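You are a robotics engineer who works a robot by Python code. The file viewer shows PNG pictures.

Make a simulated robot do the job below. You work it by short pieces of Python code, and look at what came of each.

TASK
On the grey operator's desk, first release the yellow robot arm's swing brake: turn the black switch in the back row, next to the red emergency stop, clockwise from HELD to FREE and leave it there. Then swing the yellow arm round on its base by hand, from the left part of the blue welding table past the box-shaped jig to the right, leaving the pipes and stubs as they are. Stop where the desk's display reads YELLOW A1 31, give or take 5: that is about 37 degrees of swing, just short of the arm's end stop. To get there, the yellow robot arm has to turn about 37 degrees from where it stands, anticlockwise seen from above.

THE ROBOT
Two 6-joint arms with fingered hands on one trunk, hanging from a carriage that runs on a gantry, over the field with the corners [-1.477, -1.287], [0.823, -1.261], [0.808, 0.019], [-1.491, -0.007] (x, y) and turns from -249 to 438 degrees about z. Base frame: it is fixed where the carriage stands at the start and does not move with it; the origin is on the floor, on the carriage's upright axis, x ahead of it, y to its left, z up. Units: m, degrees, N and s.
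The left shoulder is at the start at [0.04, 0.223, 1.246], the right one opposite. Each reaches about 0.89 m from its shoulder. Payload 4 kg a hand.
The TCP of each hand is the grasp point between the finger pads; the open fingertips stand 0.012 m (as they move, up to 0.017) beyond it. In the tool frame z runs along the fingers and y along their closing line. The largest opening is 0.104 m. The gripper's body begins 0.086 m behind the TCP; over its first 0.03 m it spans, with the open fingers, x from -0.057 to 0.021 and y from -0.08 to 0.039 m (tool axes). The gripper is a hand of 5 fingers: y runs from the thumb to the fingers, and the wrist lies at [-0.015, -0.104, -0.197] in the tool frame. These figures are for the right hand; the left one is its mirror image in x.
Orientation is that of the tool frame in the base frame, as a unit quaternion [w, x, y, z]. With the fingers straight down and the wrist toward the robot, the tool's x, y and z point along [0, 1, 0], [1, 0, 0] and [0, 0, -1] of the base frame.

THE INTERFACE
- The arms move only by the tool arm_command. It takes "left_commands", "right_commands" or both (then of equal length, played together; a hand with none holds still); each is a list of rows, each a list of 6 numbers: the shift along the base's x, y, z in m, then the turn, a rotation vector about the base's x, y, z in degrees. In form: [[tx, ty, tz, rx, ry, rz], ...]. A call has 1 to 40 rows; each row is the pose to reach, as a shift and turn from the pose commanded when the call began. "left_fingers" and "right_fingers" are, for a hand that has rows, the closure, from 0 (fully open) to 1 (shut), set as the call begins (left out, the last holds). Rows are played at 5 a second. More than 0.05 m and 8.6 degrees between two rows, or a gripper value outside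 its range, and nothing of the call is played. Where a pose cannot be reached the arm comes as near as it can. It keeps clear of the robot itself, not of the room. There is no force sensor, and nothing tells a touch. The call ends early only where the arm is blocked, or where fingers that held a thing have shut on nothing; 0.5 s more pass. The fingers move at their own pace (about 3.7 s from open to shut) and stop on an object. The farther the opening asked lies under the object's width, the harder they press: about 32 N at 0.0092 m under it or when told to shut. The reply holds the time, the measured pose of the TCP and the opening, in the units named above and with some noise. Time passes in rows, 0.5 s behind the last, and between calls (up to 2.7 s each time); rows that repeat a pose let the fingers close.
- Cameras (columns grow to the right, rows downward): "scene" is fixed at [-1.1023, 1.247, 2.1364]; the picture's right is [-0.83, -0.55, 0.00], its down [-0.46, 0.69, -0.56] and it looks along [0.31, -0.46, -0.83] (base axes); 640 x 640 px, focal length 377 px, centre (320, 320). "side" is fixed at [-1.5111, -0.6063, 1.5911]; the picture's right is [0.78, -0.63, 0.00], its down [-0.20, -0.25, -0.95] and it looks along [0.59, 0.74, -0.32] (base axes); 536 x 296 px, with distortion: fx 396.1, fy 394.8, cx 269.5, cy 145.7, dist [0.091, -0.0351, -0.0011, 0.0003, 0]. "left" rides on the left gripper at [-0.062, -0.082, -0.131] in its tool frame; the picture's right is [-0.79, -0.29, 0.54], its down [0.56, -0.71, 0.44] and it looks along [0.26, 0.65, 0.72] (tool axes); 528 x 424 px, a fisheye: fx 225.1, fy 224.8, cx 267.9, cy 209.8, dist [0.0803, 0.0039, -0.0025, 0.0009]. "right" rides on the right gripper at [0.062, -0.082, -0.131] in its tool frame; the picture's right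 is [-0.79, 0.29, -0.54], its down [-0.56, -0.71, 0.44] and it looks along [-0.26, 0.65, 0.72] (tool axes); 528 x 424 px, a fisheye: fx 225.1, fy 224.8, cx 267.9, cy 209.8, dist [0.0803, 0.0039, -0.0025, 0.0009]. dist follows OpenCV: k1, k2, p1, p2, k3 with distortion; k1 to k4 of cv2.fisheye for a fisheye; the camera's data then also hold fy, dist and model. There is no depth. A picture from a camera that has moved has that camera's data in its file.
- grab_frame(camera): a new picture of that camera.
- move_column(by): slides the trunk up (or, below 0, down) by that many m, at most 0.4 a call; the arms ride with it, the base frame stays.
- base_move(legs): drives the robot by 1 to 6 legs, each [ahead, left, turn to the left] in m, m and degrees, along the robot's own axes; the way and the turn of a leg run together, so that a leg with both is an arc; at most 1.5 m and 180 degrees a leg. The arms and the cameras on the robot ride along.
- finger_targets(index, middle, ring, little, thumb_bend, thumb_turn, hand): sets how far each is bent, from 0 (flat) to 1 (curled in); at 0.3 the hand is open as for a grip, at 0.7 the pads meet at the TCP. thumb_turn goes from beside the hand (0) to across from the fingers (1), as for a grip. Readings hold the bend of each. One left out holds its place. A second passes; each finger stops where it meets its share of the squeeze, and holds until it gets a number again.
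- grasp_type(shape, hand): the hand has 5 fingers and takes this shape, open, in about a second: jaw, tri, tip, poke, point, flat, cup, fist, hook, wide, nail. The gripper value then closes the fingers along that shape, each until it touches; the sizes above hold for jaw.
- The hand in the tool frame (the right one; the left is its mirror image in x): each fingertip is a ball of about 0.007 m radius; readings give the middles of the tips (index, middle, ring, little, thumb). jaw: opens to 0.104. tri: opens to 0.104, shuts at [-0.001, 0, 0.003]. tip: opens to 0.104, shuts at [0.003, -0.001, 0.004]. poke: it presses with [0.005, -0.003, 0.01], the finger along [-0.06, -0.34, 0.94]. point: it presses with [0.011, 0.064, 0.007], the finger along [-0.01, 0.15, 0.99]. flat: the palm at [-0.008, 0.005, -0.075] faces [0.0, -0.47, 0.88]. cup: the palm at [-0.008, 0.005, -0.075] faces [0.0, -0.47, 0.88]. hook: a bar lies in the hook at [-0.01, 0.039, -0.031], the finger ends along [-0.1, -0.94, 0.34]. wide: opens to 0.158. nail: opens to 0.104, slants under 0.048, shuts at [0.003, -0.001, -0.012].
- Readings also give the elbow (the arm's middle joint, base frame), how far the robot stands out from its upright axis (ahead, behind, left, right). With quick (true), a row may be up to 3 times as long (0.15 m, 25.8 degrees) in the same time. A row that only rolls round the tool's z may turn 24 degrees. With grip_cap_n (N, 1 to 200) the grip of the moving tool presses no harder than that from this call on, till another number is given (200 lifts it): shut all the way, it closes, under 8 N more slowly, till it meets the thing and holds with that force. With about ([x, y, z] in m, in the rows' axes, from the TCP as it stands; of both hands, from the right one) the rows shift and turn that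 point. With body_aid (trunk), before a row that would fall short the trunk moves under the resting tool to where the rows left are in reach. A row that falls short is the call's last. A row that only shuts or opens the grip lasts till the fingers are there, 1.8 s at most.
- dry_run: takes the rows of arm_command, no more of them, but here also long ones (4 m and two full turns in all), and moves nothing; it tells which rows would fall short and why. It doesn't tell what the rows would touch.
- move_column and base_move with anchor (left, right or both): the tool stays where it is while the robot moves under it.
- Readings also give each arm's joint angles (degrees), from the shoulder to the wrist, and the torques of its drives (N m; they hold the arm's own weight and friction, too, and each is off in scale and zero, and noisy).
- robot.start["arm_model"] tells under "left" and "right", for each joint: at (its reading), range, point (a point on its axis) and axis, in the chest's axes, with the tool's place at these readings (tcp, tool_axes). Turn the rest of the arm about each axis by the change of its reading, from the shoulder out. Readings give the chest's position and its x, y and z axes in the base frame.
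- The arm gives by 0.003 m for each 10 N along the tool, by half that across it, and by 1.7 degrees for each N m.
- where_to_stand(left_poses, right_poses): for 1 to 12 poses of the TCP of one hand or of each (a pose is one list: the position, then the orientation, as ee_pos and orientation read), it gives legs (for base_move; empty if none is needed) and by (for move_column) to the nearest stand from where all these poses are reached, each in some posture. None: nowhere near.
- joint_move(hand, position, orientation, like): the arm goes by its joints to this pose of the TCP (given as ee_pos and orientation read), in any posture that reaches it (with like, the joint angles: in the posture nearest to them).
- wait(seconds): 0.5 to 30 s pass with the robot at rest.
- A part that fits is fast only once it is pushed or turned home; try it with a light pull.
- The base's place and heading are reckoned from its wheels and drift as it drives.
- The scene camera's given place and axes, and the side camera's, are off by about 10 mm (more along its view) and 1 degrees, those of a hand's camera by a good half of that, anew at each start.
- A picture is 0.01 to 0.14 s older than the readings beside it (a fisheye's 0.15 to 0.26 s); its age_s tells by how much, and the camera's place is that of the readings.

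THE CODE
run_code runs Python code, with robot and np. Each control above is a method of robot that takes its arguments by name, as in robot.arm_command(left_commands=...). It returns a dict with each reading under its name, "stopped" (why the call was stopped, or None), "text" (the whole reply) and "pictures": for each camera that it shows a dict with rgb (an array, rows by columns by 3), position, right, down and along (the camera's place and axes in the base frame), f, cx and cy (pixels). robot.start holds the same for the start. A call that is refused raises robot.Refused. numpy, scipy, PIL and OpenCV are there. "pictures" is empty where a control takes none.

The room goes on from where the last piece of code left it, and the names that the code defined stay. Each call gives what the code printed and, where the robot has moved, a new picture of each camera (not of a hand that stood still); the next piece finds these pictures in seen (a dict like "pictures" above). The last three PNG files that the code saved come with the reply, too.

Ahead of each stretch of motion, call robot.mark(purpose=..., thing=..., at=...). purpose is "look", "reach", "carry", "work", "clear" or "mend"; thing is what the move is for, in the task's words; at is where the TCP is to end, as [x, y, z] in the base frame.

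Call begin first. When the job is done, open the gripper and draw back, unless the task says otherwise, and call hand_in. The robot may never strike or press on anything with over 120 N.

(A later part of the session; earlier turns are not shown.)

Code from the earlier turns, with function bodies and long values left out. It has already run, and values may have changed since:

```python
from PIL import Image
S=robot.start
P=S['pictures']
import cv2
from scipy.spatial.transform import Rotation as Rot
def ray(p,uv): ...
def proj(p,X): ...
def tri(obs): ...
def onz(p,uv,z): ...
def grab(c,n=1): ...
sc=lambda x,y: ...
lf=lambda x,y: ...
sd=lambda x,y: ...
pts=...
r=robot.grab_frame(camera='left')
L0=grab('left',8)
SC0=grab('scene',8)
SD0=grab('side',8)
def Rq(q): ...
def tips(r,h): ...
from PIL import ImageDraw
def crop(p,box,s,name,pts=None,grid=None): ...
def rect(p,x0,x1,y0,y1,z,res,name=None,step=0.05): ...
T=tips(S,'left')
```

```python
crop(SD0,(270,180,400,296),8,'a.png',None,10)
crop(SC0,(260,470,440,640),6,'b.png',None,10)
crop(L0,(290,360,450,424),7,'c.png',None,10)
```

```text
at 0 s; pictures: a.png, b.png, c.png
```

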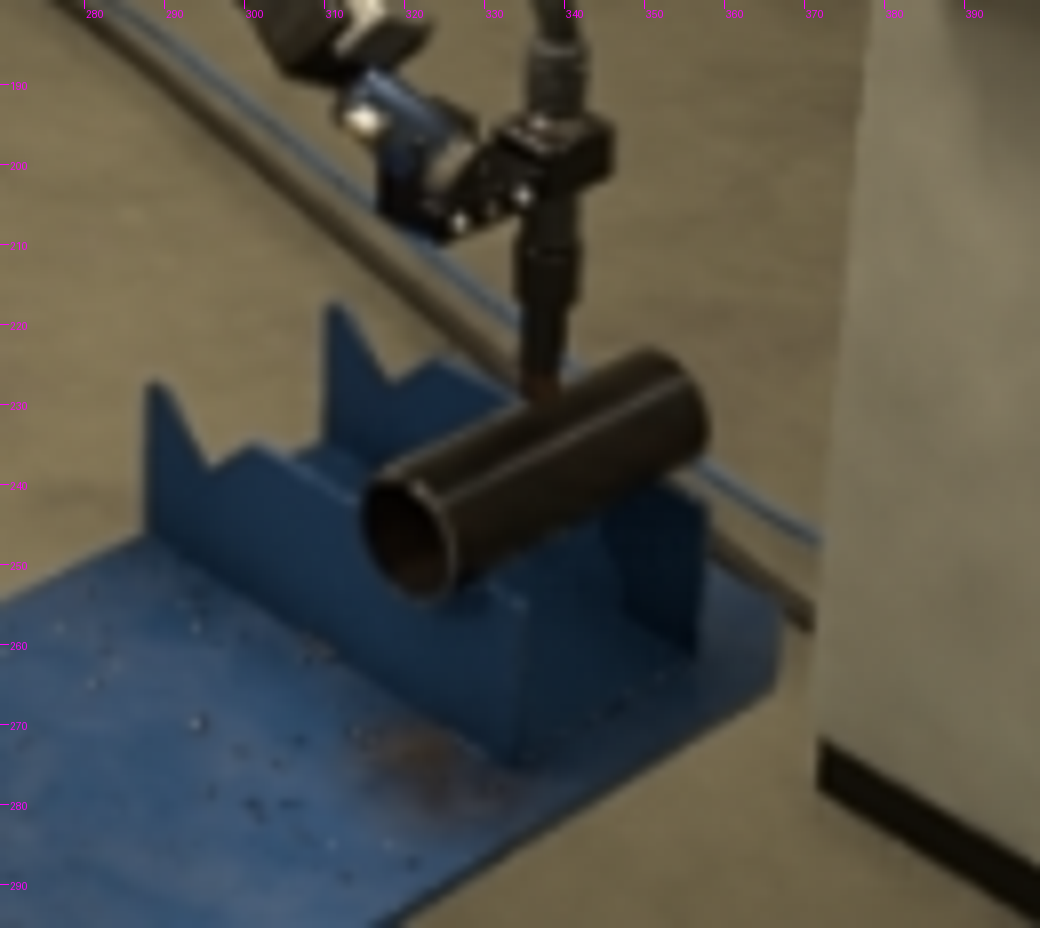

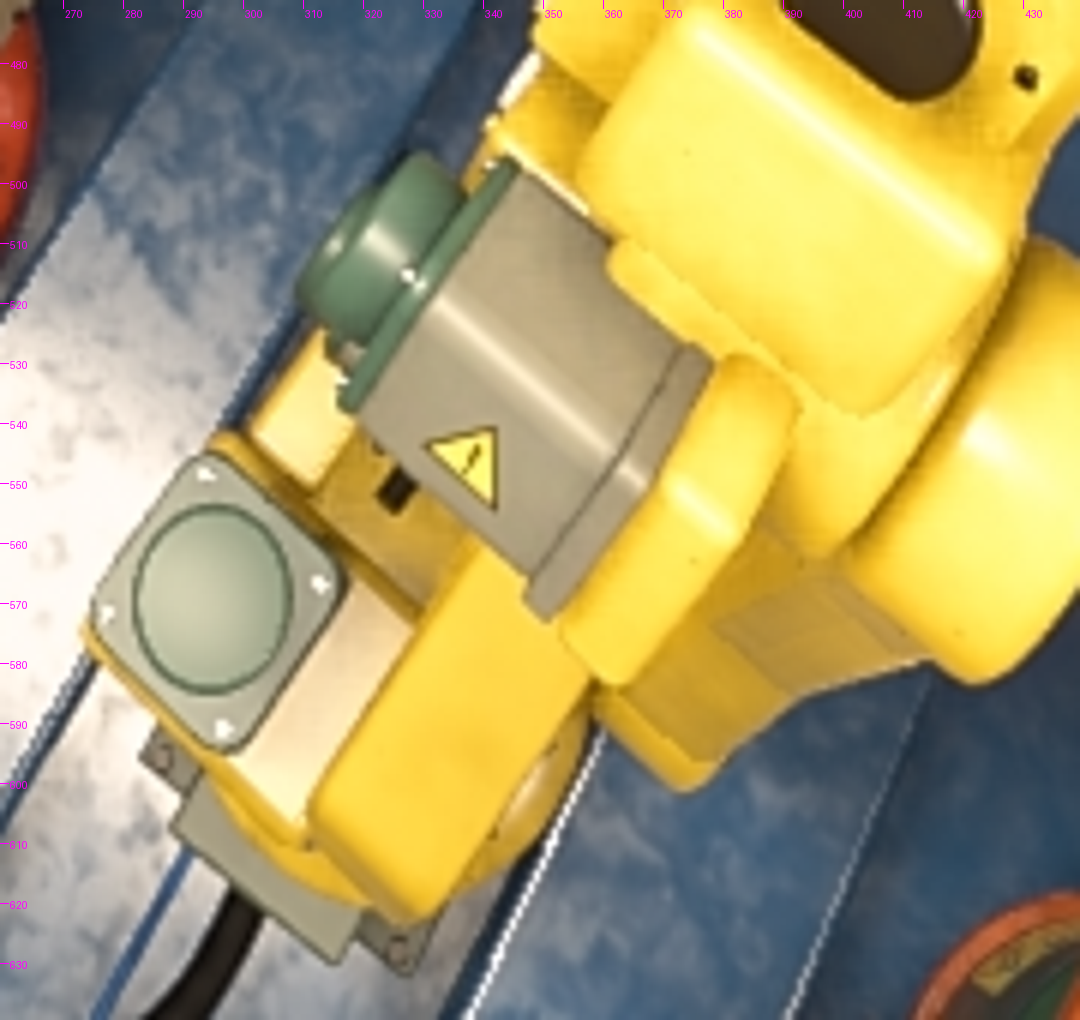

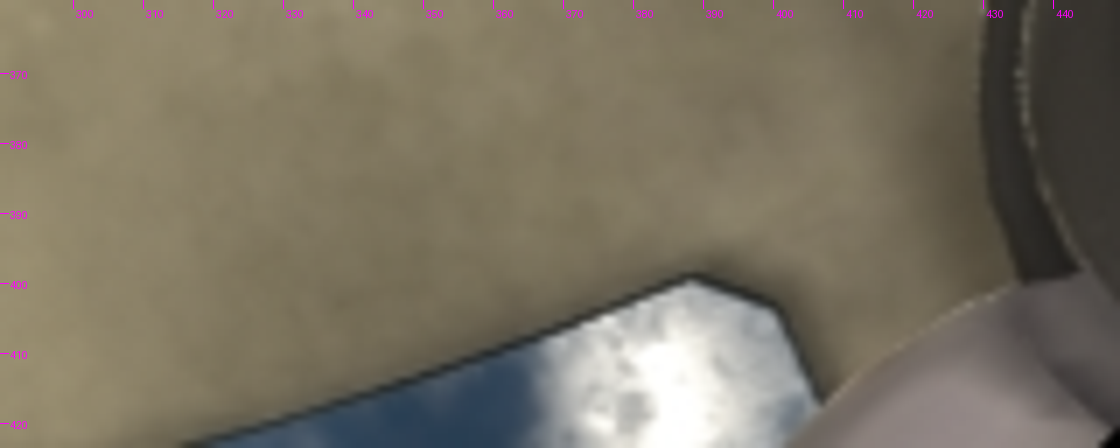

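```python
from scipy.optimize import least_squares
def cv(box,s): return lambda x,y:(box[0]+x/s-.5,box[1]+y/s-.5)
def adj(p,e):
    # e: rotvec (deg) and shift (m) in the camera's own axes
    M=np.stack([p['right'],p['down'],p['along']],1); U,_,Vt=np.linalg.svd(M); M=U@Vt
    N=M@Rot.from_rotvec(np.radians(e[:3])).as_matrix()
    q=dict(p); q['position']=np.array(p['position'])+M@e[3:]; q['right'],q['down'],q['along']=N.T; return q
views={'sc':(SC0,'scene'),'sd':(SD0,'side'),'l0':(L0,'left')}
A=cv((370,320),7);B=cv((0,90),5.5);C=cv((225,225),8);D=cv((270,180),8);E=cv((290,360),7);F=cv((400,0),12);G=cv((120,0),6);H=cv((380,90),9)
obs={
'estop':{'sc':sc(608,410),'l0':lf(345,745),'sd':H(291,436)},
'edisc':{'sc':sc(623,451),'l0':lf(373,753),'sd':H(284,513)},
'green':{'sc':sc(822,295),'l0':lf(741,530),'sd':H(765,632)},
'blue':{'sc':sc(597,190),'l0':lf(484,217)},'orange':{'sc':sc(454,125),'l0':lf(365,88)},'blk':{'sc':sc(652,215),'l0':lf(537,279)},
'held':{'sc':sc(493,441),'l0':lf(240,657)},'yel':{'sc':sc(671,388),'l0':lf(468,656),'sd':H(455,541)},'leftl':{'sc':sc(733,383),'l0':lf(553,686),'sd':H(474,579)},'rightl':{'sc':sc(665,349),'l0':lf(485,568)},
'slow':{'sc':sc(535,307),'l0':lf(359,415)},'weld':{'sc':sc(411,260),'l0':lf(267,293)},
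'cl1':{'sc':A(551,556),'sd':B(483,387)},'cl2':{'sc':A(604,458),'sd':B(537,556)},'cl3':{'sc':A(645,383),'sd':B(590,725)},
'h1':{'sc':A(470,630),'sd':B(466,273)},'h2':{'sc':A(526,671),'sd':B(424,279)},'h3':{'sc':A(653,315),'sd':B(655,853)},'h4':{'sc':A(697,343),'sd':B(608,868)},
'stub':{'sc':A(247,298),'sd':B(1029,1078)},
'cap':{'sc':A(700,277),'sd':B(678,1008)},
'v1':{'sc':C(675,520),'sd':D(525,603)},'v2':{'sc':C(428,912),'sd':D(146,537)},'v3':{'sc':C(216,722),'sd':D(332,303)},
'tc1':{'l0':E(778,305),'sd':D(775,683)},'tc2':{'l0':E(692,276),'sd':D(779,613)},
}
flat=['edisc','held','yel','leftl','rightl','slow','weld']
TL=tips(S,'left');TR=tips(S,'right')
known=[('sd',TL[0],F(592,758)),('sd',TL[1],F(541,757)),('sd',TL[2],F(487,740)),('sd',TL[4],F(388,780)),('sc',TL[3],G(141,628)),('sc',TL[2],G(176,640)),('sc',TL[1],G(205,633)),('sc',TR[0],G(587,375))]
cams=['scene','side','left']
def BA(verbose=True):
    global ERR,PT
    names=list(obs)
    X0=[tri([(views[v][0],uv) for v,uv in obs[n].items()])[0] for n in names]
    nc=len(cams)
    def res(x):
        e={c:x[6*i:6*i+6] for i,c in enumerate(cams)}
        V={k:adj(p,e[c]) for k,(p,c) in views.items()}
        X=x[6*nc:].reshape(-1,3); r=[]
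        for c in cams:
            s=1 if c in('scene','side') else .55
            r+=list(e[c][:3]/(0.7*s))+list(e[c][3:]/(np.array([.007,.007,.012])*s))
        for n,Xi in zip(names,X):
            for v,uv in obs[n].items(): r+=list((proj(V[v],Xi)[0]-uv)/0.5)
        for v,Xi,uv in known: r+=list((proj(V[v],Xi)[0]-uv)/(0.5 if views[v][1] in('scene','side') else 2.0))
        z=np.array([X[names.index(n)][2] for n in flat]); r+=list((z-z.mean())/0.0005)
        return np.array(r)
    s=least_squares(res,np.concatenate([np.zeros(6*nc),np.ravel(X0)]),loss='soft_l1',x_scale='jac')
    ERR={c:s.x[6*i:6*i+6] for i,c in enumerate(cams)}; PT=dict(zip(names,s.x[6*nc:].reshape(-1,3)))
    if verbose:
        print(s.cost,ERR)
        for n in names: print(n,PT[n],[np.round(proj(adj(views[v][0],ERR[views[v][1]]),PT[n])[0]-uv,1).tolist() for v,uv in obs[n].items()])
        print([np.round(proj(adj(views[v][0],ERR[views[v][1]]),X)[0]-uv,1).tolist() for v,X,uv in known])
BA()
fix=lambda p,c:adj(p,ERR[c])
crop(fix(L0,'left'),(190,140,340,360),5,'a.png',TL,10)
```

```text
77.3280109378272 {'scene': array([-0.1982,  0.9518, -0.1177,  0.0006,  0.0021, -0.0057]), 'side': array([ 0.4209, -0.0605,  0.9552,  0.0051,  0.0019,  0.0018]), 'left': array([ 0.2091,  0.1051, -0.4144, -0.003 ,  0.0241,  0.0094])}
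estop [0.279  0.4486 0.971 ] [[0.5, -0.2], [-0.7, 0.1], [0.5, 0.6]]
edisc [0.2796 0.4489 0.9265] [[0.5, -0.8], [-0.9, 0.2], [0.4, 0.3]]
green [0.2793 0.181  0.9315] [[-0.4, 0.3], [0.1, 0.1], [0.4, -0.2]]
blue [0.591  0.1856 0.9375] [[-0.2, -0.1], [0.1, 0.1]]
orange [0.8097 0.1877 0.9367] [[-0.4, -0.3], [0.3, 0.2]]
blk [0.5122 0.1854 0.9378] [[-0.5, -0.1], [0.2, 0.1]]
held [0.388  0.5113 0.9265] [[0.5, -0.1], [-0.3, -0.0]]
yel [0.3052 0.3635 0.9266] [[0.2, 0.1], [-0.1, -0.1], [0.0, 0.1]]
leftl [0.2606 0.3255 0.9265] [[0.0, 0.3], [-0.0, 0.0], [0.3, -0.3]]
rightl [0.3512 0.3266 0.9266] [[0.1, 0.5], [0.0, -0.1]]
slow [0.5092 0.3511 0.9266] [[-0.1, 0.1], [0.1, -0.0]]
weld [0.6721 0.3688 0.9266] [[-0.1, 0.0], [0.1, 0.0]]
cl1 [-1.1987  0.7135  1.1461] [[-0.2, -0.1], [-0.3, 0.0]]
cl2 [-1.2076  0.6186  1.0728] [[-0.1, -0.1], [-0.1, 0.0]]
cl3 [-1.216   0.5315  1.0051] [[-0.0, -0.0], [-0.0, 0.0]]
h1 [-1.1803  0.7846  1.196 ] [[-0.1, -0.1], [-0.2, 0.0]]
h2 [-1.2035  0.7878  1.1962] [[-0.2, -0.2], [-0.4, 0.1]]
h3 [-1.211   0.4629  0.9561] [[0.2, 0.2], [0.2, -0.0]]
h4 [-1.2345  0.4652  0.956 ] [[0.0, 0.0], [0.0, -0.0]]
stub [-1.0242  0.4397  0.7337] [[0.3, 0.3], [0.3, -0.1]]
cap [-1.2288  0.395   0.9063] [[0.4, 0.3], [0.3, -0.1]]
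v1 [-0.4456  0.3027  0.6687] [[0.0, 0.1], [0.1, -0.0]]
v2 [-0.4522  0.5756  0.5771] [[0.3, 0.8], [0.6, -0.3]]
v3 [-0.3067  0.5784  0.6718] [[-0.1, -0.1], [-0.1, 0.1]]
tc1 [-0.1538  0.4382  0.4197] [[0.3, -0.5], [-13.2, -0.2]]
tc2 [-0.1156  0.4733  0.4342] [[0.3, -0.5], [-14.1, -0.2]]
[[-0.0, 0.1], [-0.3, -0.1], [-0.2, 0.2], [0.1, 0.4], [0.2, 0.0], [0.1, -0.0], [-0.4, -0.1], [-0.1, -0.2]]
at 0 s; pictures: a.png
```

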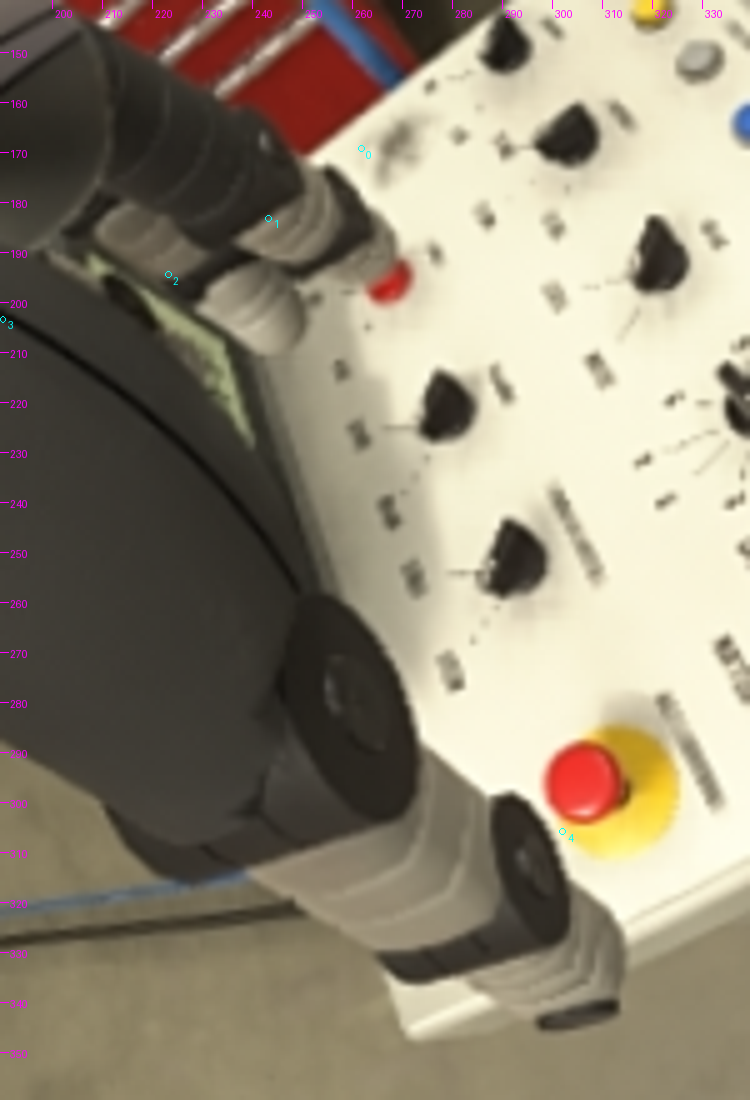

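```python
J=cv((190,140),5)
tc={k:obs.pop(k) for k in('tc1','tc2')}
known+=[('l0',TL[0],J(358,250)),('l0',TL[1],J(270,320)),('l0',TL[4],J(568,962))]
print(proj(L0,TL),J(358,250),J(270,320),J(568,962))
BA()
for k in tc: print(k,onz(fix(L0,'left'),tc[k]['l0'],0.577),onz(fix(SD0,'side'),tc[k]['sd'],0.577))
crop(fix(L0,'left'),(190,140,340,360),5,'a.png',TL,10)
print(L0['position'],P['left']['position'],L0['along'],P['left']['along'])
```

```text
[[258.8305 196.8674]
 [241.2821 209.5589]
 [222.3495 220.0395]
 [190.9582 229.5468]
 [294.7699 333.8286]] (261.1, 189.5) (243.5, 203.5) (303.1, 331.9)
9.398067198839584 {'scene': array([-0.1428,  0.7015,  0.1089,  0.0024,  0.004 ,  0.0005]), 'side': array([-0.0856,  0.2565, -0.0847,  0.002 ,  0.0006,  0.0042]), 'left': array([-0.4785,  0.1269,  0.5378, -0.0032,  0.0041,  0.0072])}
estop [0.2894 0.4471 0.9674] [[0.0, -0.1], [-0.2, 0.1], [0.3, 0.3]]
edisc [0.2892 0.4471 0.9229] [[0.3, -0.7], [-0.2, 0.1], [-0.0, -0.1]]
green [0.2863 0.1755 0.9305] [[-0.0, -0.3], [-0.1, 0.2], [0.2, 0.2]]
blue [0.604  0.178  0.9312] [[0.1, 0.0], [-0.0, -0.0]]
orange [0.8249 0.1792 0.9297] [[0.0, 0.0], [-0.0, -0.0]]
blk [0.5244 0.178  0.9316] [[-0.2, -0.0], [0.1, 0.0]]
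held [0.3999 0.5106 0.923 ] [[-0.2, 0.0], [0.1, 0.0]]
yel [0.315  0.3604 0.9231] [[0.0, 0.0], [0.1, -0.2], [-0.3, 0.1]]
leftl [0.2694 0.322  0.923 ] [[0.0, 0.1], [0.1, -0.1], [-0.1, -0.1]]
rightl [0.3611 0.3227 0.9231] [[0.0, 0.3], [0.0, -0.1]]
slow [0.521  0.3466 0.923 ] [[-0.2, -0.1], [0.1, 0.1]]
weld [0.6851 0.3635 0.923 ] [[-0.1, -0.1], [0.1, 0.1]]
cl1 [-1.1959  0.7067  1.1254] [[-0.0, -0.0], [-0.0, 0.0]]
cl2 [-1.2042  0.6121  1.0533] [[-0.0, -0.0], [-0.0, 0.0]]
cl3 [-1.2118  0.5253  0.9865] [[-0.1, -0.1], [-0.1, 0.0]]
h1 [-1.1778  0.7777  1.1744] [[0.1, 0.1], [0.2, -0.0]]
h2 [-1.2012  0.7808  1.1743] [[-0.1, -0.1], [-0.1, 0.0]]
h3 [-1.2062  0.4569  0.9381] [[0.1, 0.1], [0.1, -0.0]]
h4 [-1.2298  0.4591  0.9378] [[-0.1, -0.1], [-0.1, 0.0]]
stub [-1.0159  0.4332  0.7146] [[0.0, 0.1], [0.1, -0.0]]
cap [-1.2233  0.3891  0.8887] [[0.2, 0.2], [0.2, -0.0]]
v1 [-0.4329  0.2959  0.6555] [[-0.2, -0.4], [-0.2, 0.2]]
v2 [-0.4378  0.569   0.5582] [[0.2, 0.6], [0.5, -0.3]]
v3 [-0.2926  0.5727  0.6556] [[-0.1, -0.2], [-0.1, 0.1]]
[[0.0, -0.0], [-0.2, -0.3], [-0.1, -0.1], [0.3, 0.0], [0.2, 0.2], [0.1, 0.2], [-0.3, 0.1], [0.1, -0.0], [0.4, 0.4], [-0.1, -0.2], [-0.7, -0.3]]
tc1 [-0.1185  0.4207  0.577 ] [-0.2921  0.2434  0.577 ]
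tc2 [-0.0878  0.4533  0.577 ] [-0.2398  0.2811  0.577 ]
[0.1252 0.2554 1.4973] [0.1252 0.2554 1.4973] [ 0.6467  0.2573 -0.718 ] [ 0.6467  0.2573 -0.718 ]
at 0 s; pictures: a.png
```

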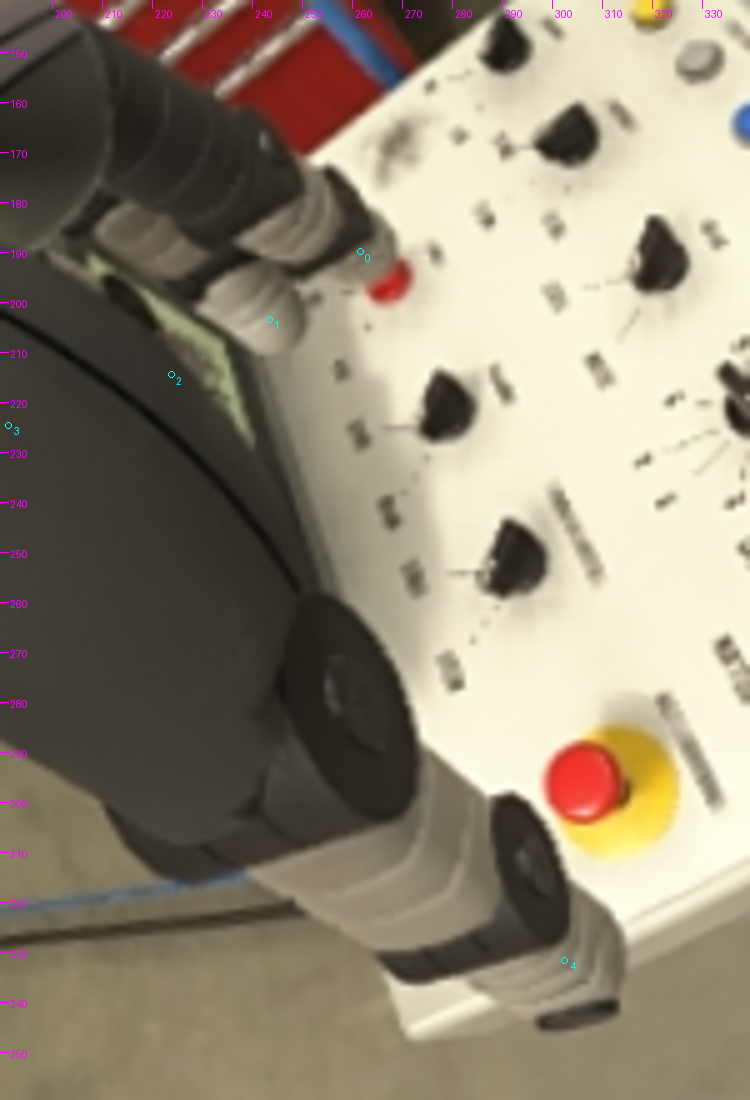

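```python
l0=fix(L0,'left');s0=fix(SC0,'scene');d0=fix(SD0,'side')
_=rect(l0,0.36,0.52,0.37,0.53,0.923,0.0002,'a.png',0.01)
_=rect(s0,0.36,0.52,0.37,0.53,0.923,0.0002,'b.png',0.01)
print('wing top back',tri([(s0,sc(510,372)),(d0,H(394,410)),(l0,cv((265,225),10)(218,318))]))
print('wing top front',tri([(s0,sc(514,350)),(d0,H(470,413)),(l0,cv((265,225),10)(270,190))]))
print('display top left front',tri([(s0,sc(368,316)),(d0,H(188,120))]))
print('display top left back',tri([(s0,sc(340,348)),(d0,H(130,108))]))
print('display bottom', onz(s0,sc(469,497),0.923), onz(s0,sc(437,524),0.923))
print(onz(s0,sc(100,178),1.14))
crop(s0,(130,180,160,210),25,'c.png',None,5)
```

```text
wing top back (array([0.4161, 0.4572, 0.9588]), [0.0019, 0.0033, 0.0023])
wing top front (array([0.4442, 0.4284, 0.9565]), [0.0016, 0.0008, 0.0016])
display top left front (array([0.3604, 0.5807, 1.12  ]), [0.0013, 0.0013])
display top left back (array([0.3534, 0.6179, 1.119 ]), [0.0024, 0.0024])
display bottom [0.358  0.5761 0.923 ] [0.3542 0.6172 0.923 ]
[0.6815 0.5945 1.14  ]
at 0 s; pictures: a.png, b.png, c.png
```

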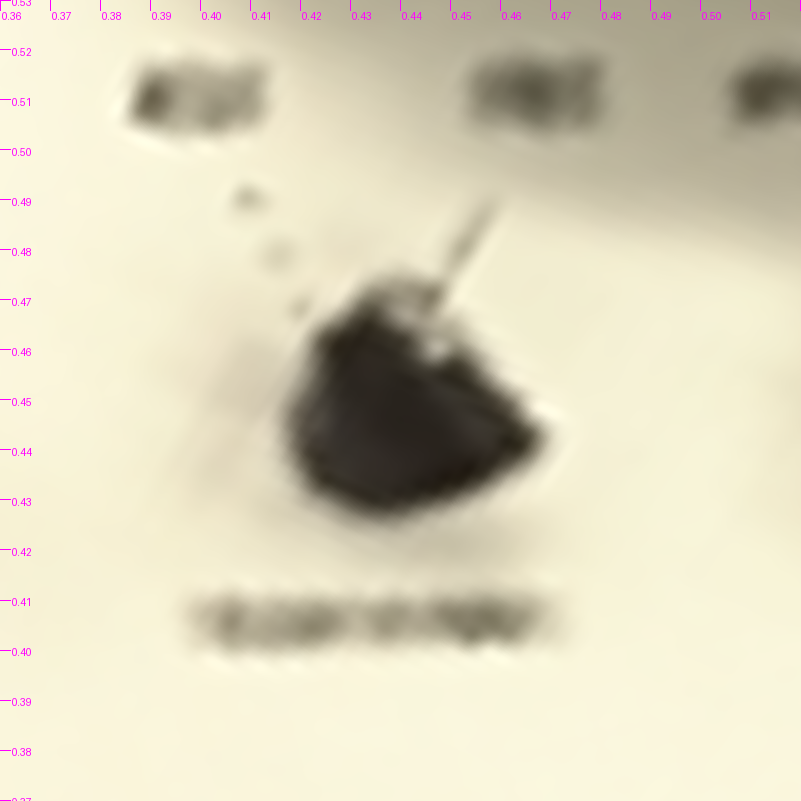

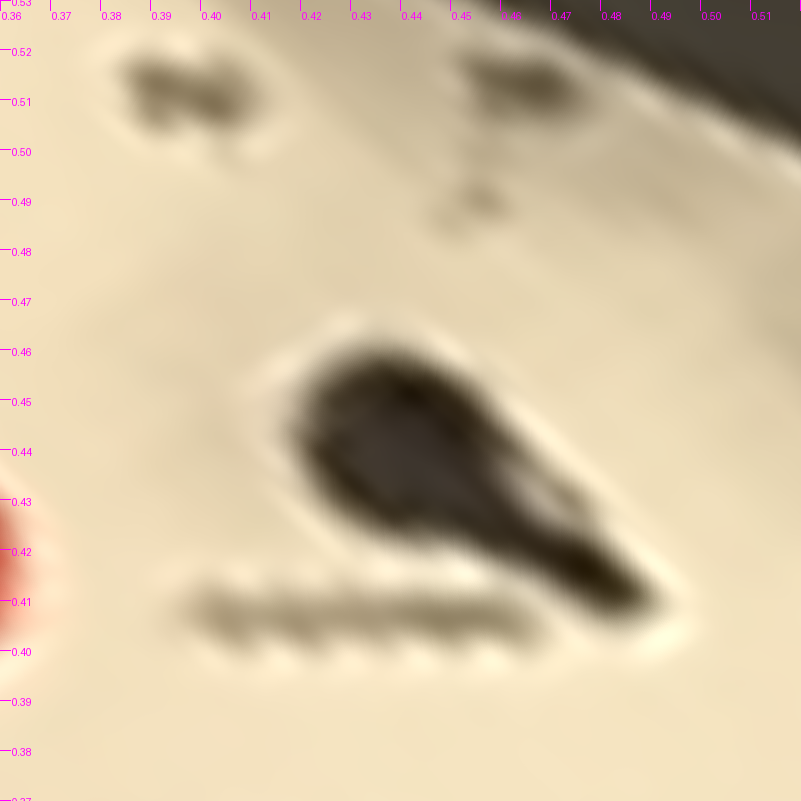

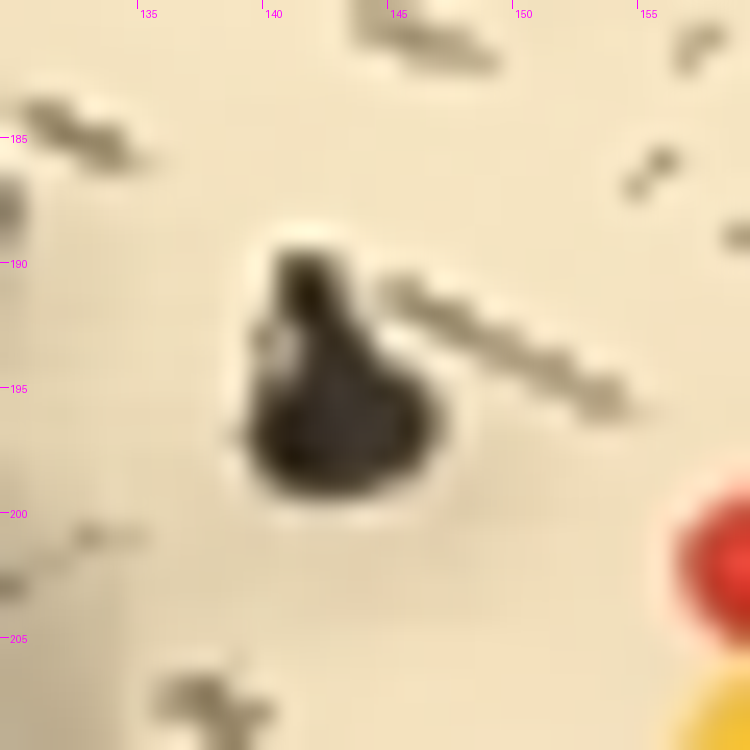

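```python
AM=S['arm_model']
def fk(h,q):
    m=AM[h]; Rm=np.eye(3); t=np.zeros(3); pts=[];axs=[]
    for i in range(7):
        p=np.array(m['point'][i]);a=np.array(m['axis'][i],float)
        pts.append(Rm@p+t);axs.append(Rm@a)
        if np.linalg.norm(a)>0:
            Ri=Rot.from_rotvec(a/np.linalg.norm(a)*np.radians(q[i]-m['at'][i])).as_matrix()
            t=Rm@(p-Ri@p)+t; Rm=Rm@Ri
    return Rm@np.array(m['tcp'])+t, Rm@np.array(m['tool_axes']).T, np.array(pts),np.array(axs)
IDX=[0,1,3,4,5,6]
def ik(h,pos,Rt,q0,chest):
    c,Rc=chest; p=Rc.T@(np.array(pos)-c); Rl=Rc.T@Rt
    rg=np.array(AM[h]['range'])[IDX]
    def f(x):
        q=np.zeros(7);q[IDX]=x; a,b,_,_=fk(h,q)
        return np.concatenate([(a-p),0.2*Rot.from_matrix(b@Rl.T).as_rotvec()])
    s=least_squares(f,np.clip(np.array(q0,float)[IDX],rg[:,0]+.01,rg[:,1]-.01),bounds=(rg[:,0],rg[:,1]),xtol=1e-7,ftol=1e-7,gtol=1e-10,max_nfev=60)
    q=np.zeros(7);q[IDX]=s.x; return q,np.linalg.norm(s.fun)
def caps(h,q,chest):
    c,Rc=chest; tcp,Rt,p,a=fk(h,q)
    w=p[5]; off=(p[4]-w)@a[5]; u=a[5]*np.sign(off); fe=w+u*abs(off)
    sx=-1 if h=='left' else 1
    L=[('upper',p[1],p[3],0.05),('elbow',p[3]-a[3]*.05,p[3]+a[3]*.05,0.055),('fore0',p[3],p[4],0.045),('fore',p[4],fe,0.035),('wrist',w-u*0.02,fe+u*0.0,0.048),('hand',w,tcp+Rt@[-.015*sx,0,-.08],0.045),('cam',tcp+Rt@[.062*sx,-.082,-.131],tcp+Rt@[.062*sx,-.082,-.131],0.025)]
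    return [(n,Rc@x+c,Rc@y+c,r) for n,x,y,r in L]
def boxd(cs,lo,hi):
    o={}
    for n,a,b,r in cs:
        X=a+np.linspace(0,1,15)[:,None]*(b-a); o[n]=round(float(np.linalg.norm(np.maximum(0,np.maximum(np.array(lo)-X,X-np.array(hi))),axis=1).min()-r),3)
    return o
Rz=lambda d:Rot.from_euler('z',d,degrees=True).as_matrix()
Ry=lambda d:Rot.from_euler('y',d,degrees=True).as_matrix()
Rx=lambda d:Rot.from_euler('x',d,degrees=True).as_matrix()
DOWN=np.array([[0,1,0],[1,0,0],[0,0,-1.]])
ch=(np.array(S['chest position']),np.eye(3))
SW=np.array([0.4335,0.445,0.946])
for tilt in (0,15,25):
    q=S['left_joint angles']
    for yaw in (30,0,-30,-38):
        Rt=Rz(yaw)@DOWN@Ry(tilt)
        q,e=ik('left',SW,Rt,q,ch); cs=caps('left',q,ch)
        print(tilt,yaw,q.round(0),round(e,4),'elbow',cs[0][2].round(2),'wrist',cs[5][1].round(3),boxd(cs,[.355,.577,.9],[.72,.62,1.122]))
```

```text
0 30 [  -4.   78.    0.  116. -134.   71. -120.] 0.0 elbow [0.07 0.56 1.17] wrist [0.336 0.406 1.143] {'upper': 0.245, 'elbow': 0.239, 'fore0': 0.152, 'fore': 0.087, 'wrist': 0.086, 'hand': 0.074, 'cam': 0.202}
0 0 [ -19.   95.    0.  106. -108.   38. -152.] 0.0103 elbow [0.08 0.57 1.26] wrist [0.342 0.453 1.144] {'upper': 0.262, 'elbow': 0.253, 'fore0': 0.165, 'fore': 0.043, 'wrist': 0.031, 'hand': 0.076, 'cam': 0.175}
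0 -30 [ -30.  107.    0.  106. -100.   22. -172.] 0.0515 elbow [0.12 0.55 1.32] wrist [0.342 0.443 1.135] {'upper': 0.26, 'elbow': 0.25, 'fore0': 0.164, 'fore': 0.05, 'wrist': 0.038, 'hand': 0.09, 'cam': 0.178}
0 -38 [ -33.  111.    0.  107. -103.   17. -172.] 0.0672 elbow [0.13 0.54 1.33] wrist [0.341 0.436 1.129] {'upper': 0.258, 'elbow': 0.247, 'fore0': 0.163, 'fore': 0.06, 'wrist': 0.048, 'hand': 0.097, 'cam': 0.18}
15 30 [   8.   58.    0.  119. -153.   98. -140.] 0.0 elbow [0.1  0.51 1.07] wrist [0.361 0.361 1.14 ] {'upper': 0.216, 'elbow': 0.211, 'fore0': 0.134, 'fore': 0.108, 'wrist': 0.126, 'hand': 0.092, 'cam': 0.229}
15 0 [  -7.   82.    0.  116. -131.   60. -150.] 0.0 elbow [0.06 0.56 1.2 ] wrist [0.329 0.408 1.14 ] {'upper': 0.251, 'elbow': 0.244, 'fore0': 0.157, 'fore': 0.087, 'wrist': 0.083, 'hand': 0.093, 'cam': 0.201}
15 -30 [ -27.  105.    0.  109. -111.   25. -172.] 0.0217 elbow [0.11 0.55 1.31] wrist [0.335 0.439 1.135] {'upper': 0.263, 'elbow': 0.253, 'fore0': 0.168, 'fore': 0.062, 'wrist': 0.05, 'hand': 0.095, 'cam': 0.171}
15 -38 [ -31.  110.    0.  109. -113.   19. -172.] 0.0352 elbow [0.12 0.55 1.33] wrist [0.335 0.436 1.129] {'upper': 0.262, 'elbow': 0.25, 'fore0': 0.167, 'fore': 0.068, 'wrist': 0.056, 'hand': 0.098, 'cam': 0.17}
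25 30 [  11.   51.    0.  120. -164.  106. -151.] 0.008 elbow [0.11 0.49 1.04] wrist [0.373 0.342 1.136] {'upper': 0.208, 'elbow': 0.202, 'fore0': 0.136, 'fore': 0.124, 'wrist': 0.145, 'hand': 0.1, 'cam': 0.239}
25 0 [  -1.   71.    0.  121. -145.   76. -157.] 0.0 elbow [0.07 0.55 1.13] wrist [0.329 0.375 1.131] {'upper': 0.24, 'elbow': 0.234, 'fore0': 0.15, 'fore': 0.108, 'wrist': 0.115, 'hand': 0.107, 'cam': 0.219}
25 -30 [ -23.  102.    0.  114. -128.   31. -163.] 0.0124 elbow [0.1  0.56 1.3 ] wrist [0.32  0.425 1.13 ] {'upper': 0.265, 'elbow': 0.254, 'fore0': 0.171, 'fore': 0.085, 'wrist': 0.076, 'hand': 0.108, 'cam': 0.176}
25 -38 [ -26.  105.    0.  112. -123.   24. -172.] 0.0212 elbow [0.11 0.56 1.31] wrist [0.324 0.431 1.127] {'upper': 0.264, 'elbow': 0.253, 'fore0': 0.169, 'fore': 0.076, 'wrist': 0.066, 'hand': 0.103, 'cam': 0.167}
at 0 s; pictures: none, as the robot has not moved
```

```python
def margin(h,q):
    rg=np.array(AM[h]['range'])[IDX]; x=np.array(q)[IDX]; return float(np.minimum(x-rg[:,0],rg[:,1]-x).min())
for hd in (0,20,40,55):
  for dz in (0,0.15):
    chh=(np.array([0,0,1.2464+dz]),Rz(hd))
    for tilt in (0,12):
        q=S['left_joint angles'];out=[];dm=1;em=0
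        for yaw in (30,15,0,-15,-30,-38):
            Rt=Rz(yaw)@DOWN@Ry(tilt)
            q,e=ik('left',SW,Rt,q,chh); cs=caps('left',q,chh); em=max(em,e)
            dm=min(dm,min(boxd(cs,[.355,.577,.9],[.72,.62,1.122]).values())); out.append(q.round(0))
        print(hd,dz,tilt,round(em,4),dm,out[0],out[2],out[-1])
```

```text
0 0 0 0.0669 0.017 [  -4.   78.    0.  116. -134.   71. -120.] [ -19.   95.    0.  106. -108.   38. -152.] [ -33.  111.    0.  107. -103.   17. -172.]
0 0 12 0.0407 0.047 [   7.   61.    0.  118. -149.   94. -136.] [ -11.   87.    0.  114. -127.   54. -148.] [ -32.  110.    0.  109. -111.   18. -172.]
0 0.15 0 0.0409 0.02 [  -9.   53.    0.  104. -154.   63. -132.] [ -13.   59.    0.   96. -127.   43. -172.] [ -66.  129.    0.   87. -129.  -23. -135.]
0 0.15 12 0.0519 0.023 [  -4.   47.    0.  106. -164.   76. -141.] [ -11.   56.    0.  102. -146.   53. -166.] [ -66.  125.    0.   90. -103.  -18. -171.]
20 0 0 0.1489 0.009 [  25.   22.    0.  107. -164.   95. -166.] [  20.   33.    0.  108. -142.   83. -172.] [ -53.  147.    0.   94. -115.  -32. -143.]
20 0 12 0.1433 0.025 [  25.   23.    0.  108. -164.   96. -172.] [  16.   33.    0.  115. -150.   81. -172.] [ -52.  147.    0.   99.  -94.  -25. -172.]
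20 0.15 0 0.2053 0.064 [  14.   20.    0.   92. -164.   70. -170.] [   8.   23.    0.   99. -158.   65. -172.] [  -6.   40.    0.  114. -148.   51. -172.]
20 0.15 12 0.1956 0.062 [  13.   21.    0.   94. -164.   71. -172.] [   5.   23.    0.  103. -164.   62. -172.] [ -20.   55.    0.  119. -158.   27. -172.]
40 0 0 0.2259 0.098 [ -52.  147.    0.  116.  -46.  -36. -172.] [ -53.  147.    0.  111.  -67.  -39. -172.] [ -53.  147.    0.  104.  -94.  -45. -172.]
40 0 12 0.2184 0.092 [ -51.  147.    0.  113.  -49.  -34. -172.] [ -52.  147.    0.  109.  -71.  -38. -172.] [ -52.  147.    0.  103.  -97.  -45. -172.]
40 0.15 0 0.2858 0.043 [  25.   -0.    0.   76. -164.   66. -172.] [  26.   -1.    0.   78. -164.   72. -172.] [  29.   -3.    0.   77. -164.   79. -172.]
40 0.15 12 0.3 0.037 [  24.    1.    0.   78. -164.   67. -172.] [  23.   -0.    0.   81. -164.   70. -172.] [  24.   -2.    0.   84. -164.   74. -172.]
55 0 0 0.3513 0.228 [ -50.  147.    0.  123.  -56.  -45. -172.] [ -51.  147.    0.  118.  -74.  -46. -172.] [ -49.  147.    0.  112.  -96.  -50. -172.]
55 0 12 0.3467 0.225 [ -50.  147.    0.  121.  -59.  -43. -172.] [ -50.  147.    0.  116.  -77.  -46. -172.] [ -48.  147.    0.  111.  -98.  -50. -172.]
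55 0.15 0 0.3899 0.251 [ -66.  147.    0.  115.  -59.  -50. -172.] [ -66.  147.    0.  109.  -76.  -51. -172.] [ -64.  147.    0.  104.  -96.  -53. -172.]
55 0.15 12 0.3878 0.248 [ -66.  147.    0.  113.  -61.  -49. -172.] [ -66.  147.    0.  108.  -78.  -51. -172.] [ -64.  147.    0.  102.  -97.  -54. -172.]
at 0 s; pictures: none, as the robot has not moved
```

```python
import time
rng=np.random.default_rng(0)
def allik(h,pos,Rt,chh,n=25):
    rg=np.array(AM[h]['range']); out=[]
    for i in range(n):
        q,e=ik(h,pos,Rt,rng.uniform(rg[:,0],rg[:,1]),chh)
        if e<1e-4 and not any(np.abs(q-o).max()<2 for o in out): out.append(q)
    return out
t0=time.time()
for yaw in (30,0,-35):
    print(yaw,[q.round(0).tolist() for q in allik('left',SW,Rz(yaw)@DOWN@Ry(10),ch)])
print(time.time()-t0)
for hd,bx,dz in [(0,0,-.08),(0,-.1,0),(0,-.15,0),(-10,0,0),(-20,0,0),(-30,0,0),(-15,-.1,0),(-15,-.1,.1)]:
    chh=(np.array([bx,0,1.2464+dz]),Rz(hd))
    for tilt,tx in ((0,0),(12,0),(12,12)):
        q=[-4,78,0,116,-134,71,-120];out=[];dm=1;em=0
        for yaw in (30,15,0,-15,-30,-38):
            Rt=Rz(yaw)@DOWN@Ry(tilt)@Rx(-tx)
            q,e=ik('left',SW,Rt,q,chh); cs=caps('left',q,chh); em=max(em,e)
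            dm=min(dm,min(boxd(cs,[.355,.577,.9],[.72,.62,1.122]).values())); out.append(q.round(0))
        print(hd,bx,dz,'|',tilt,tx,round(em,4),dm,out[0],out[2],out[-1])
print(time.time()-t0)
```

```text
30 [[6.0, 64.0, 0.0, 118.0, -146.0, 91.0, -133.0], [5.0, 31.0, 0.0, 125.0, 4.0, -103.0, 33.0], [-42.0, 141.0, 0.0, 115.0, -128.0, 40.0, -68.0], [-41.0, 113.0, 0.0, 131.0, 30.0, -62.0, 109.0]]
0 [[-26.0, 109.0, 0.0, 113.0, -126.0, 35.0, -127.0], [-14.0, 91.0, 0.0, 113.0, -124.0, 49.0, -145.0]]
-35 []
1.6762504577636719
0 0 -0.08 | 0 0 0.0831 0.028 [   2.   90.    0.  117. -121.   72. -118.] [  -3.   93.    0.  107. -101.   56. -158.] [ -16.  108.    0.  112.  -98.   35. -172.]
0 0 -0.08 | 12 0 0.0609 0.051 [  18.   66.    0.  120. -141.  103. -137.] [  -4.   97.    0.  115. -115.   57. -148.] [ -16.  110.    0.  114. -106.   34. -172.]
0 0 -0.08 | 12 12 0.0791 0.06 [   8.   75.    0.  128. -145.   91. -125.] [ -10.  104.    0.  122. -131.   50. -127.] [ -16.  106.    0.  113. -110.   28. -172.]
0 -0.1 0 | 0 0 0.0568 0.001 [  20.   48.    0.   99. -150.   86. -147.] [  15.   56.    0.   95. -128.   69. -172.] [ -53.  141.    0.   80. -154.  -31.  -95.]
0 -0.1 0 | 12 0 0.0491 0.041 [  24.   41.    0.  101. -164.   96. -156.] [  15.   53.    0.  101. -142.   75. -172.] [ -49.  140.    0.   90. -150.  -15. -107.]
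0 -0.1 0 | 12 12 0.032 0.014 [  16.   47.    0.  109. -164.   84. -149.] [   8.   59.    0.  103. -139.   58. -171.] [ -49.  130.    0.   86. -133.  -24. -132.]
0 -0.15 0 | 0 0 0.1185 -0.0 [  29.   40.    0.   90. -157.   86. -154.] [  23.   48.    0.   90. -138.   72. -172.] [ -62.  147.    0.   66. -148.  -39.  -93.]
0 -0.15 0 | 12 0 0.1068 0.04 [  31.   38.    0.   91. -164.   90. -161.] [  21.   45.    0.   96. -150.   75. -172.] [ -56.  147.    0.   77. -144.  -23. -106.]
0 -0.15 0 | 12 12 0.0921 0.017 [  23.   41.    0.   98. -164.   80. -156.] [  15.   50.    0.   99. -147.   60. -172.] [ -58.  139.    0.   75. -126.  -31. -129.]
-10 0 0 | 0 0 0.1064 0.051 [ -23.  102.    0.  118. -132.   68.  -91.] [ -19.   96.    0.  106. -115.   55. -140.] [ -25.  100.    0.  106. -105.   42. -172.]
-10 0 0 | 12 0 0.0933 0.086 [ -22.  103.    0.  119. -132.   73.  -96.] [ -23.  103.    0.  118. -133.   61. -121.] [ -24.  100.    0.  108. -113.   43. -172.]
-10 0 0 | 12 12 0.1191 0.078 [ -31.  109.    0.  129. -149.   77.  -75.] [ -35.  111.    0.  130. -160.   66.  -87.] [ -27.   99.    0.  106. -116.   32. -172.]
-20 0 0 | 0 0 0.1624 0.075 [ -34.  106.    0.  125. -140.   85.  -68.] [ -34.  106.    0.  124. -141.   74.  -94.] [ -24.   96.    0.  100. -105.   59. -172.]
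-20 0 0 | 12 0 0.1537 0.1 [ -30.  104.    0.  122. -136.   88.  -82.] [ -36.  108.    0.  127. -146.   80.  -93.] [ -23.   96.    0.  105. -113.   61. -172.]
-20 0 0 | 12 12 0.1753 0.134 [ -43.  111.    0.  132. -152.   94.  -58.] [ -52.  118.    0.  137. -164.   92.  -64.] [ -45.  114.    0.  134. -164.   71. -102.]
-30 0 0 | 0 0 0.2174 0.151 [ -66.  114.    0.  137. -157.  105.  -22.] [ -66.  116.    0.  141. -164.  103.  -43.] [ -66.  123.    0.  144. -164.   93.  -72.]
-30 0 0 | 12 0 0.1906 0.141 [ -52.  108.    0.  130. -144.  101.  -51.] [ -66.  114.    0.  139. -164.  105.  -53.] [ -66.  122.    0.  143. -164.   97.  -77.]
-30 0 0 | 12 12 0.2045 0.149 [ -66.  113.    0.  136. -157.  110.  -31.] [ -66.  116.    0.  141. -164.  109.  -47.] [ -66.  125.    0.  144. -164.   99.  -69.]
-15 -0.1 0 | 0 0 0.0971 0.045 [ -19.   97.    0.  101. -125.   60. -106.] [ -17.   92.    0.   88. -101.   47. -160.] [ -27.  100.    0.   95. -104.   33. -172.]
-15 -0.1 0 | 12 0 0.0778 0.069 [ -18.   98.    0.  105. -128.   66. -107.] [ -19.   97.    0.  100. -121.   52. -141.] [ -27.  101.    0.   97. -112.   33. -172.]
-15 -0.1 0 | 12 12 0.0974 0.066 [ -25.  103.    0.  113. -145.   68.  -89.] [ -27.  103.    0.  110. -147.   50. -110.] [ -31.   99.    0.   94. -114.   18. -172.]
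-15 -0.1 0.1 | 0 0 0.0516 -0.004 [ -24.   84.    0.   98. -138.   51. -105.] [ -38.   93.    0.   87. -109.   19. -148.] [ -56.  113.    0.   79. -164.  -26. -101.]
-15 -0.1 0.1 | 12 0 0.0213 0.038 [  -9.   70.    0.  100. -149.   73. -122.] [ -33.   94.    0.   98. -137.   34. -126.] [ -51.  110.    0.   88. -164.   -7. -111.]
-15 -0.1 0.1 | 12 12 0.0242 0.006 [ -17.   71.    0.  108. -164.   70. -109.] [ -37.   95.    0.  105. -164.   35. -100.] [ -47.   99.    0.   83. -156.  -19. -129.]
5.109537124633789
at 0 s; pictures: none, as the robot has not moved
```

```python
import itertools
def jac_sv(h,q):
    tcp,Rt,p,a=fk(h,q); Jm=np.array([np.concatenate([np.cross(a[i],p[5]-p[i]),0.25*a[i]]) for i in IDX]).T
    return np.linalg.svd(Jm)[1][-1]
t0=time.time();res=[]
for hd,bx,dz,(tilt,tx) in itertools.product((0,10,20,30,45),(0,-.1),(-.1,0,.1,.2),((0,0),(12,0),(12,-12),(0,-12))):
    chh=(np.array([bx,0,1.2464+dz]),Rz(hd))
    for seed in ([-30,135,0,100,-100,45,-100],[5,50,0,105,-140,80,-130]):
        q=seed;out=[];dm=1;ok=True
        for yaw in (30,8,-15,-37):
            Rt=Rz(yaw)@DOWN@Ry(tilt)@Rx(-tx)
            q,e=ik('left',SW,Rt,q,chh)
            if e>1e-4: ok=False;break
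            dm=min(dm,min(boxd(caps('left',q,chh),[.355,.577,.9],[.72,.62,1.122]).values())); out.append(q)
        if ok: res.append((round(min(margin('left',q) for q in out)),round(min(jac_sv('left',q) for q in out),3),dm,hd,bx,dz,tilt,tx,out[0].round(0).tolist(),out[-1].round(0).tolist()))
for r in sorted(res,reverse=True)[:30]: print(r)
print(time.time()-t0)
def quat(Rm):
    x,y,z,w=Rot.from_matrix(Rm).as_quat(); return [w,x,y,z]
r=robot.where_to_stand(left_poses=[list(SW)+quat(Rz(y)@DOWN@Ry(10)) for y in (30,0,-37)]); print(r['text'])
```

```text
(1, np.float64(0.021), 0.002, 0, -0.1, 0, 0, 0, [-49.0, 146.0, 0.0, 94.0, -112.0, 20.0, -78.0], [-53.0, 141.0, 0.0, 80.0, -154.0, -30.0, -94.0])
6.282031774520874
legs: []
by: 0.1
at 0 s; pictures: scene, side
```

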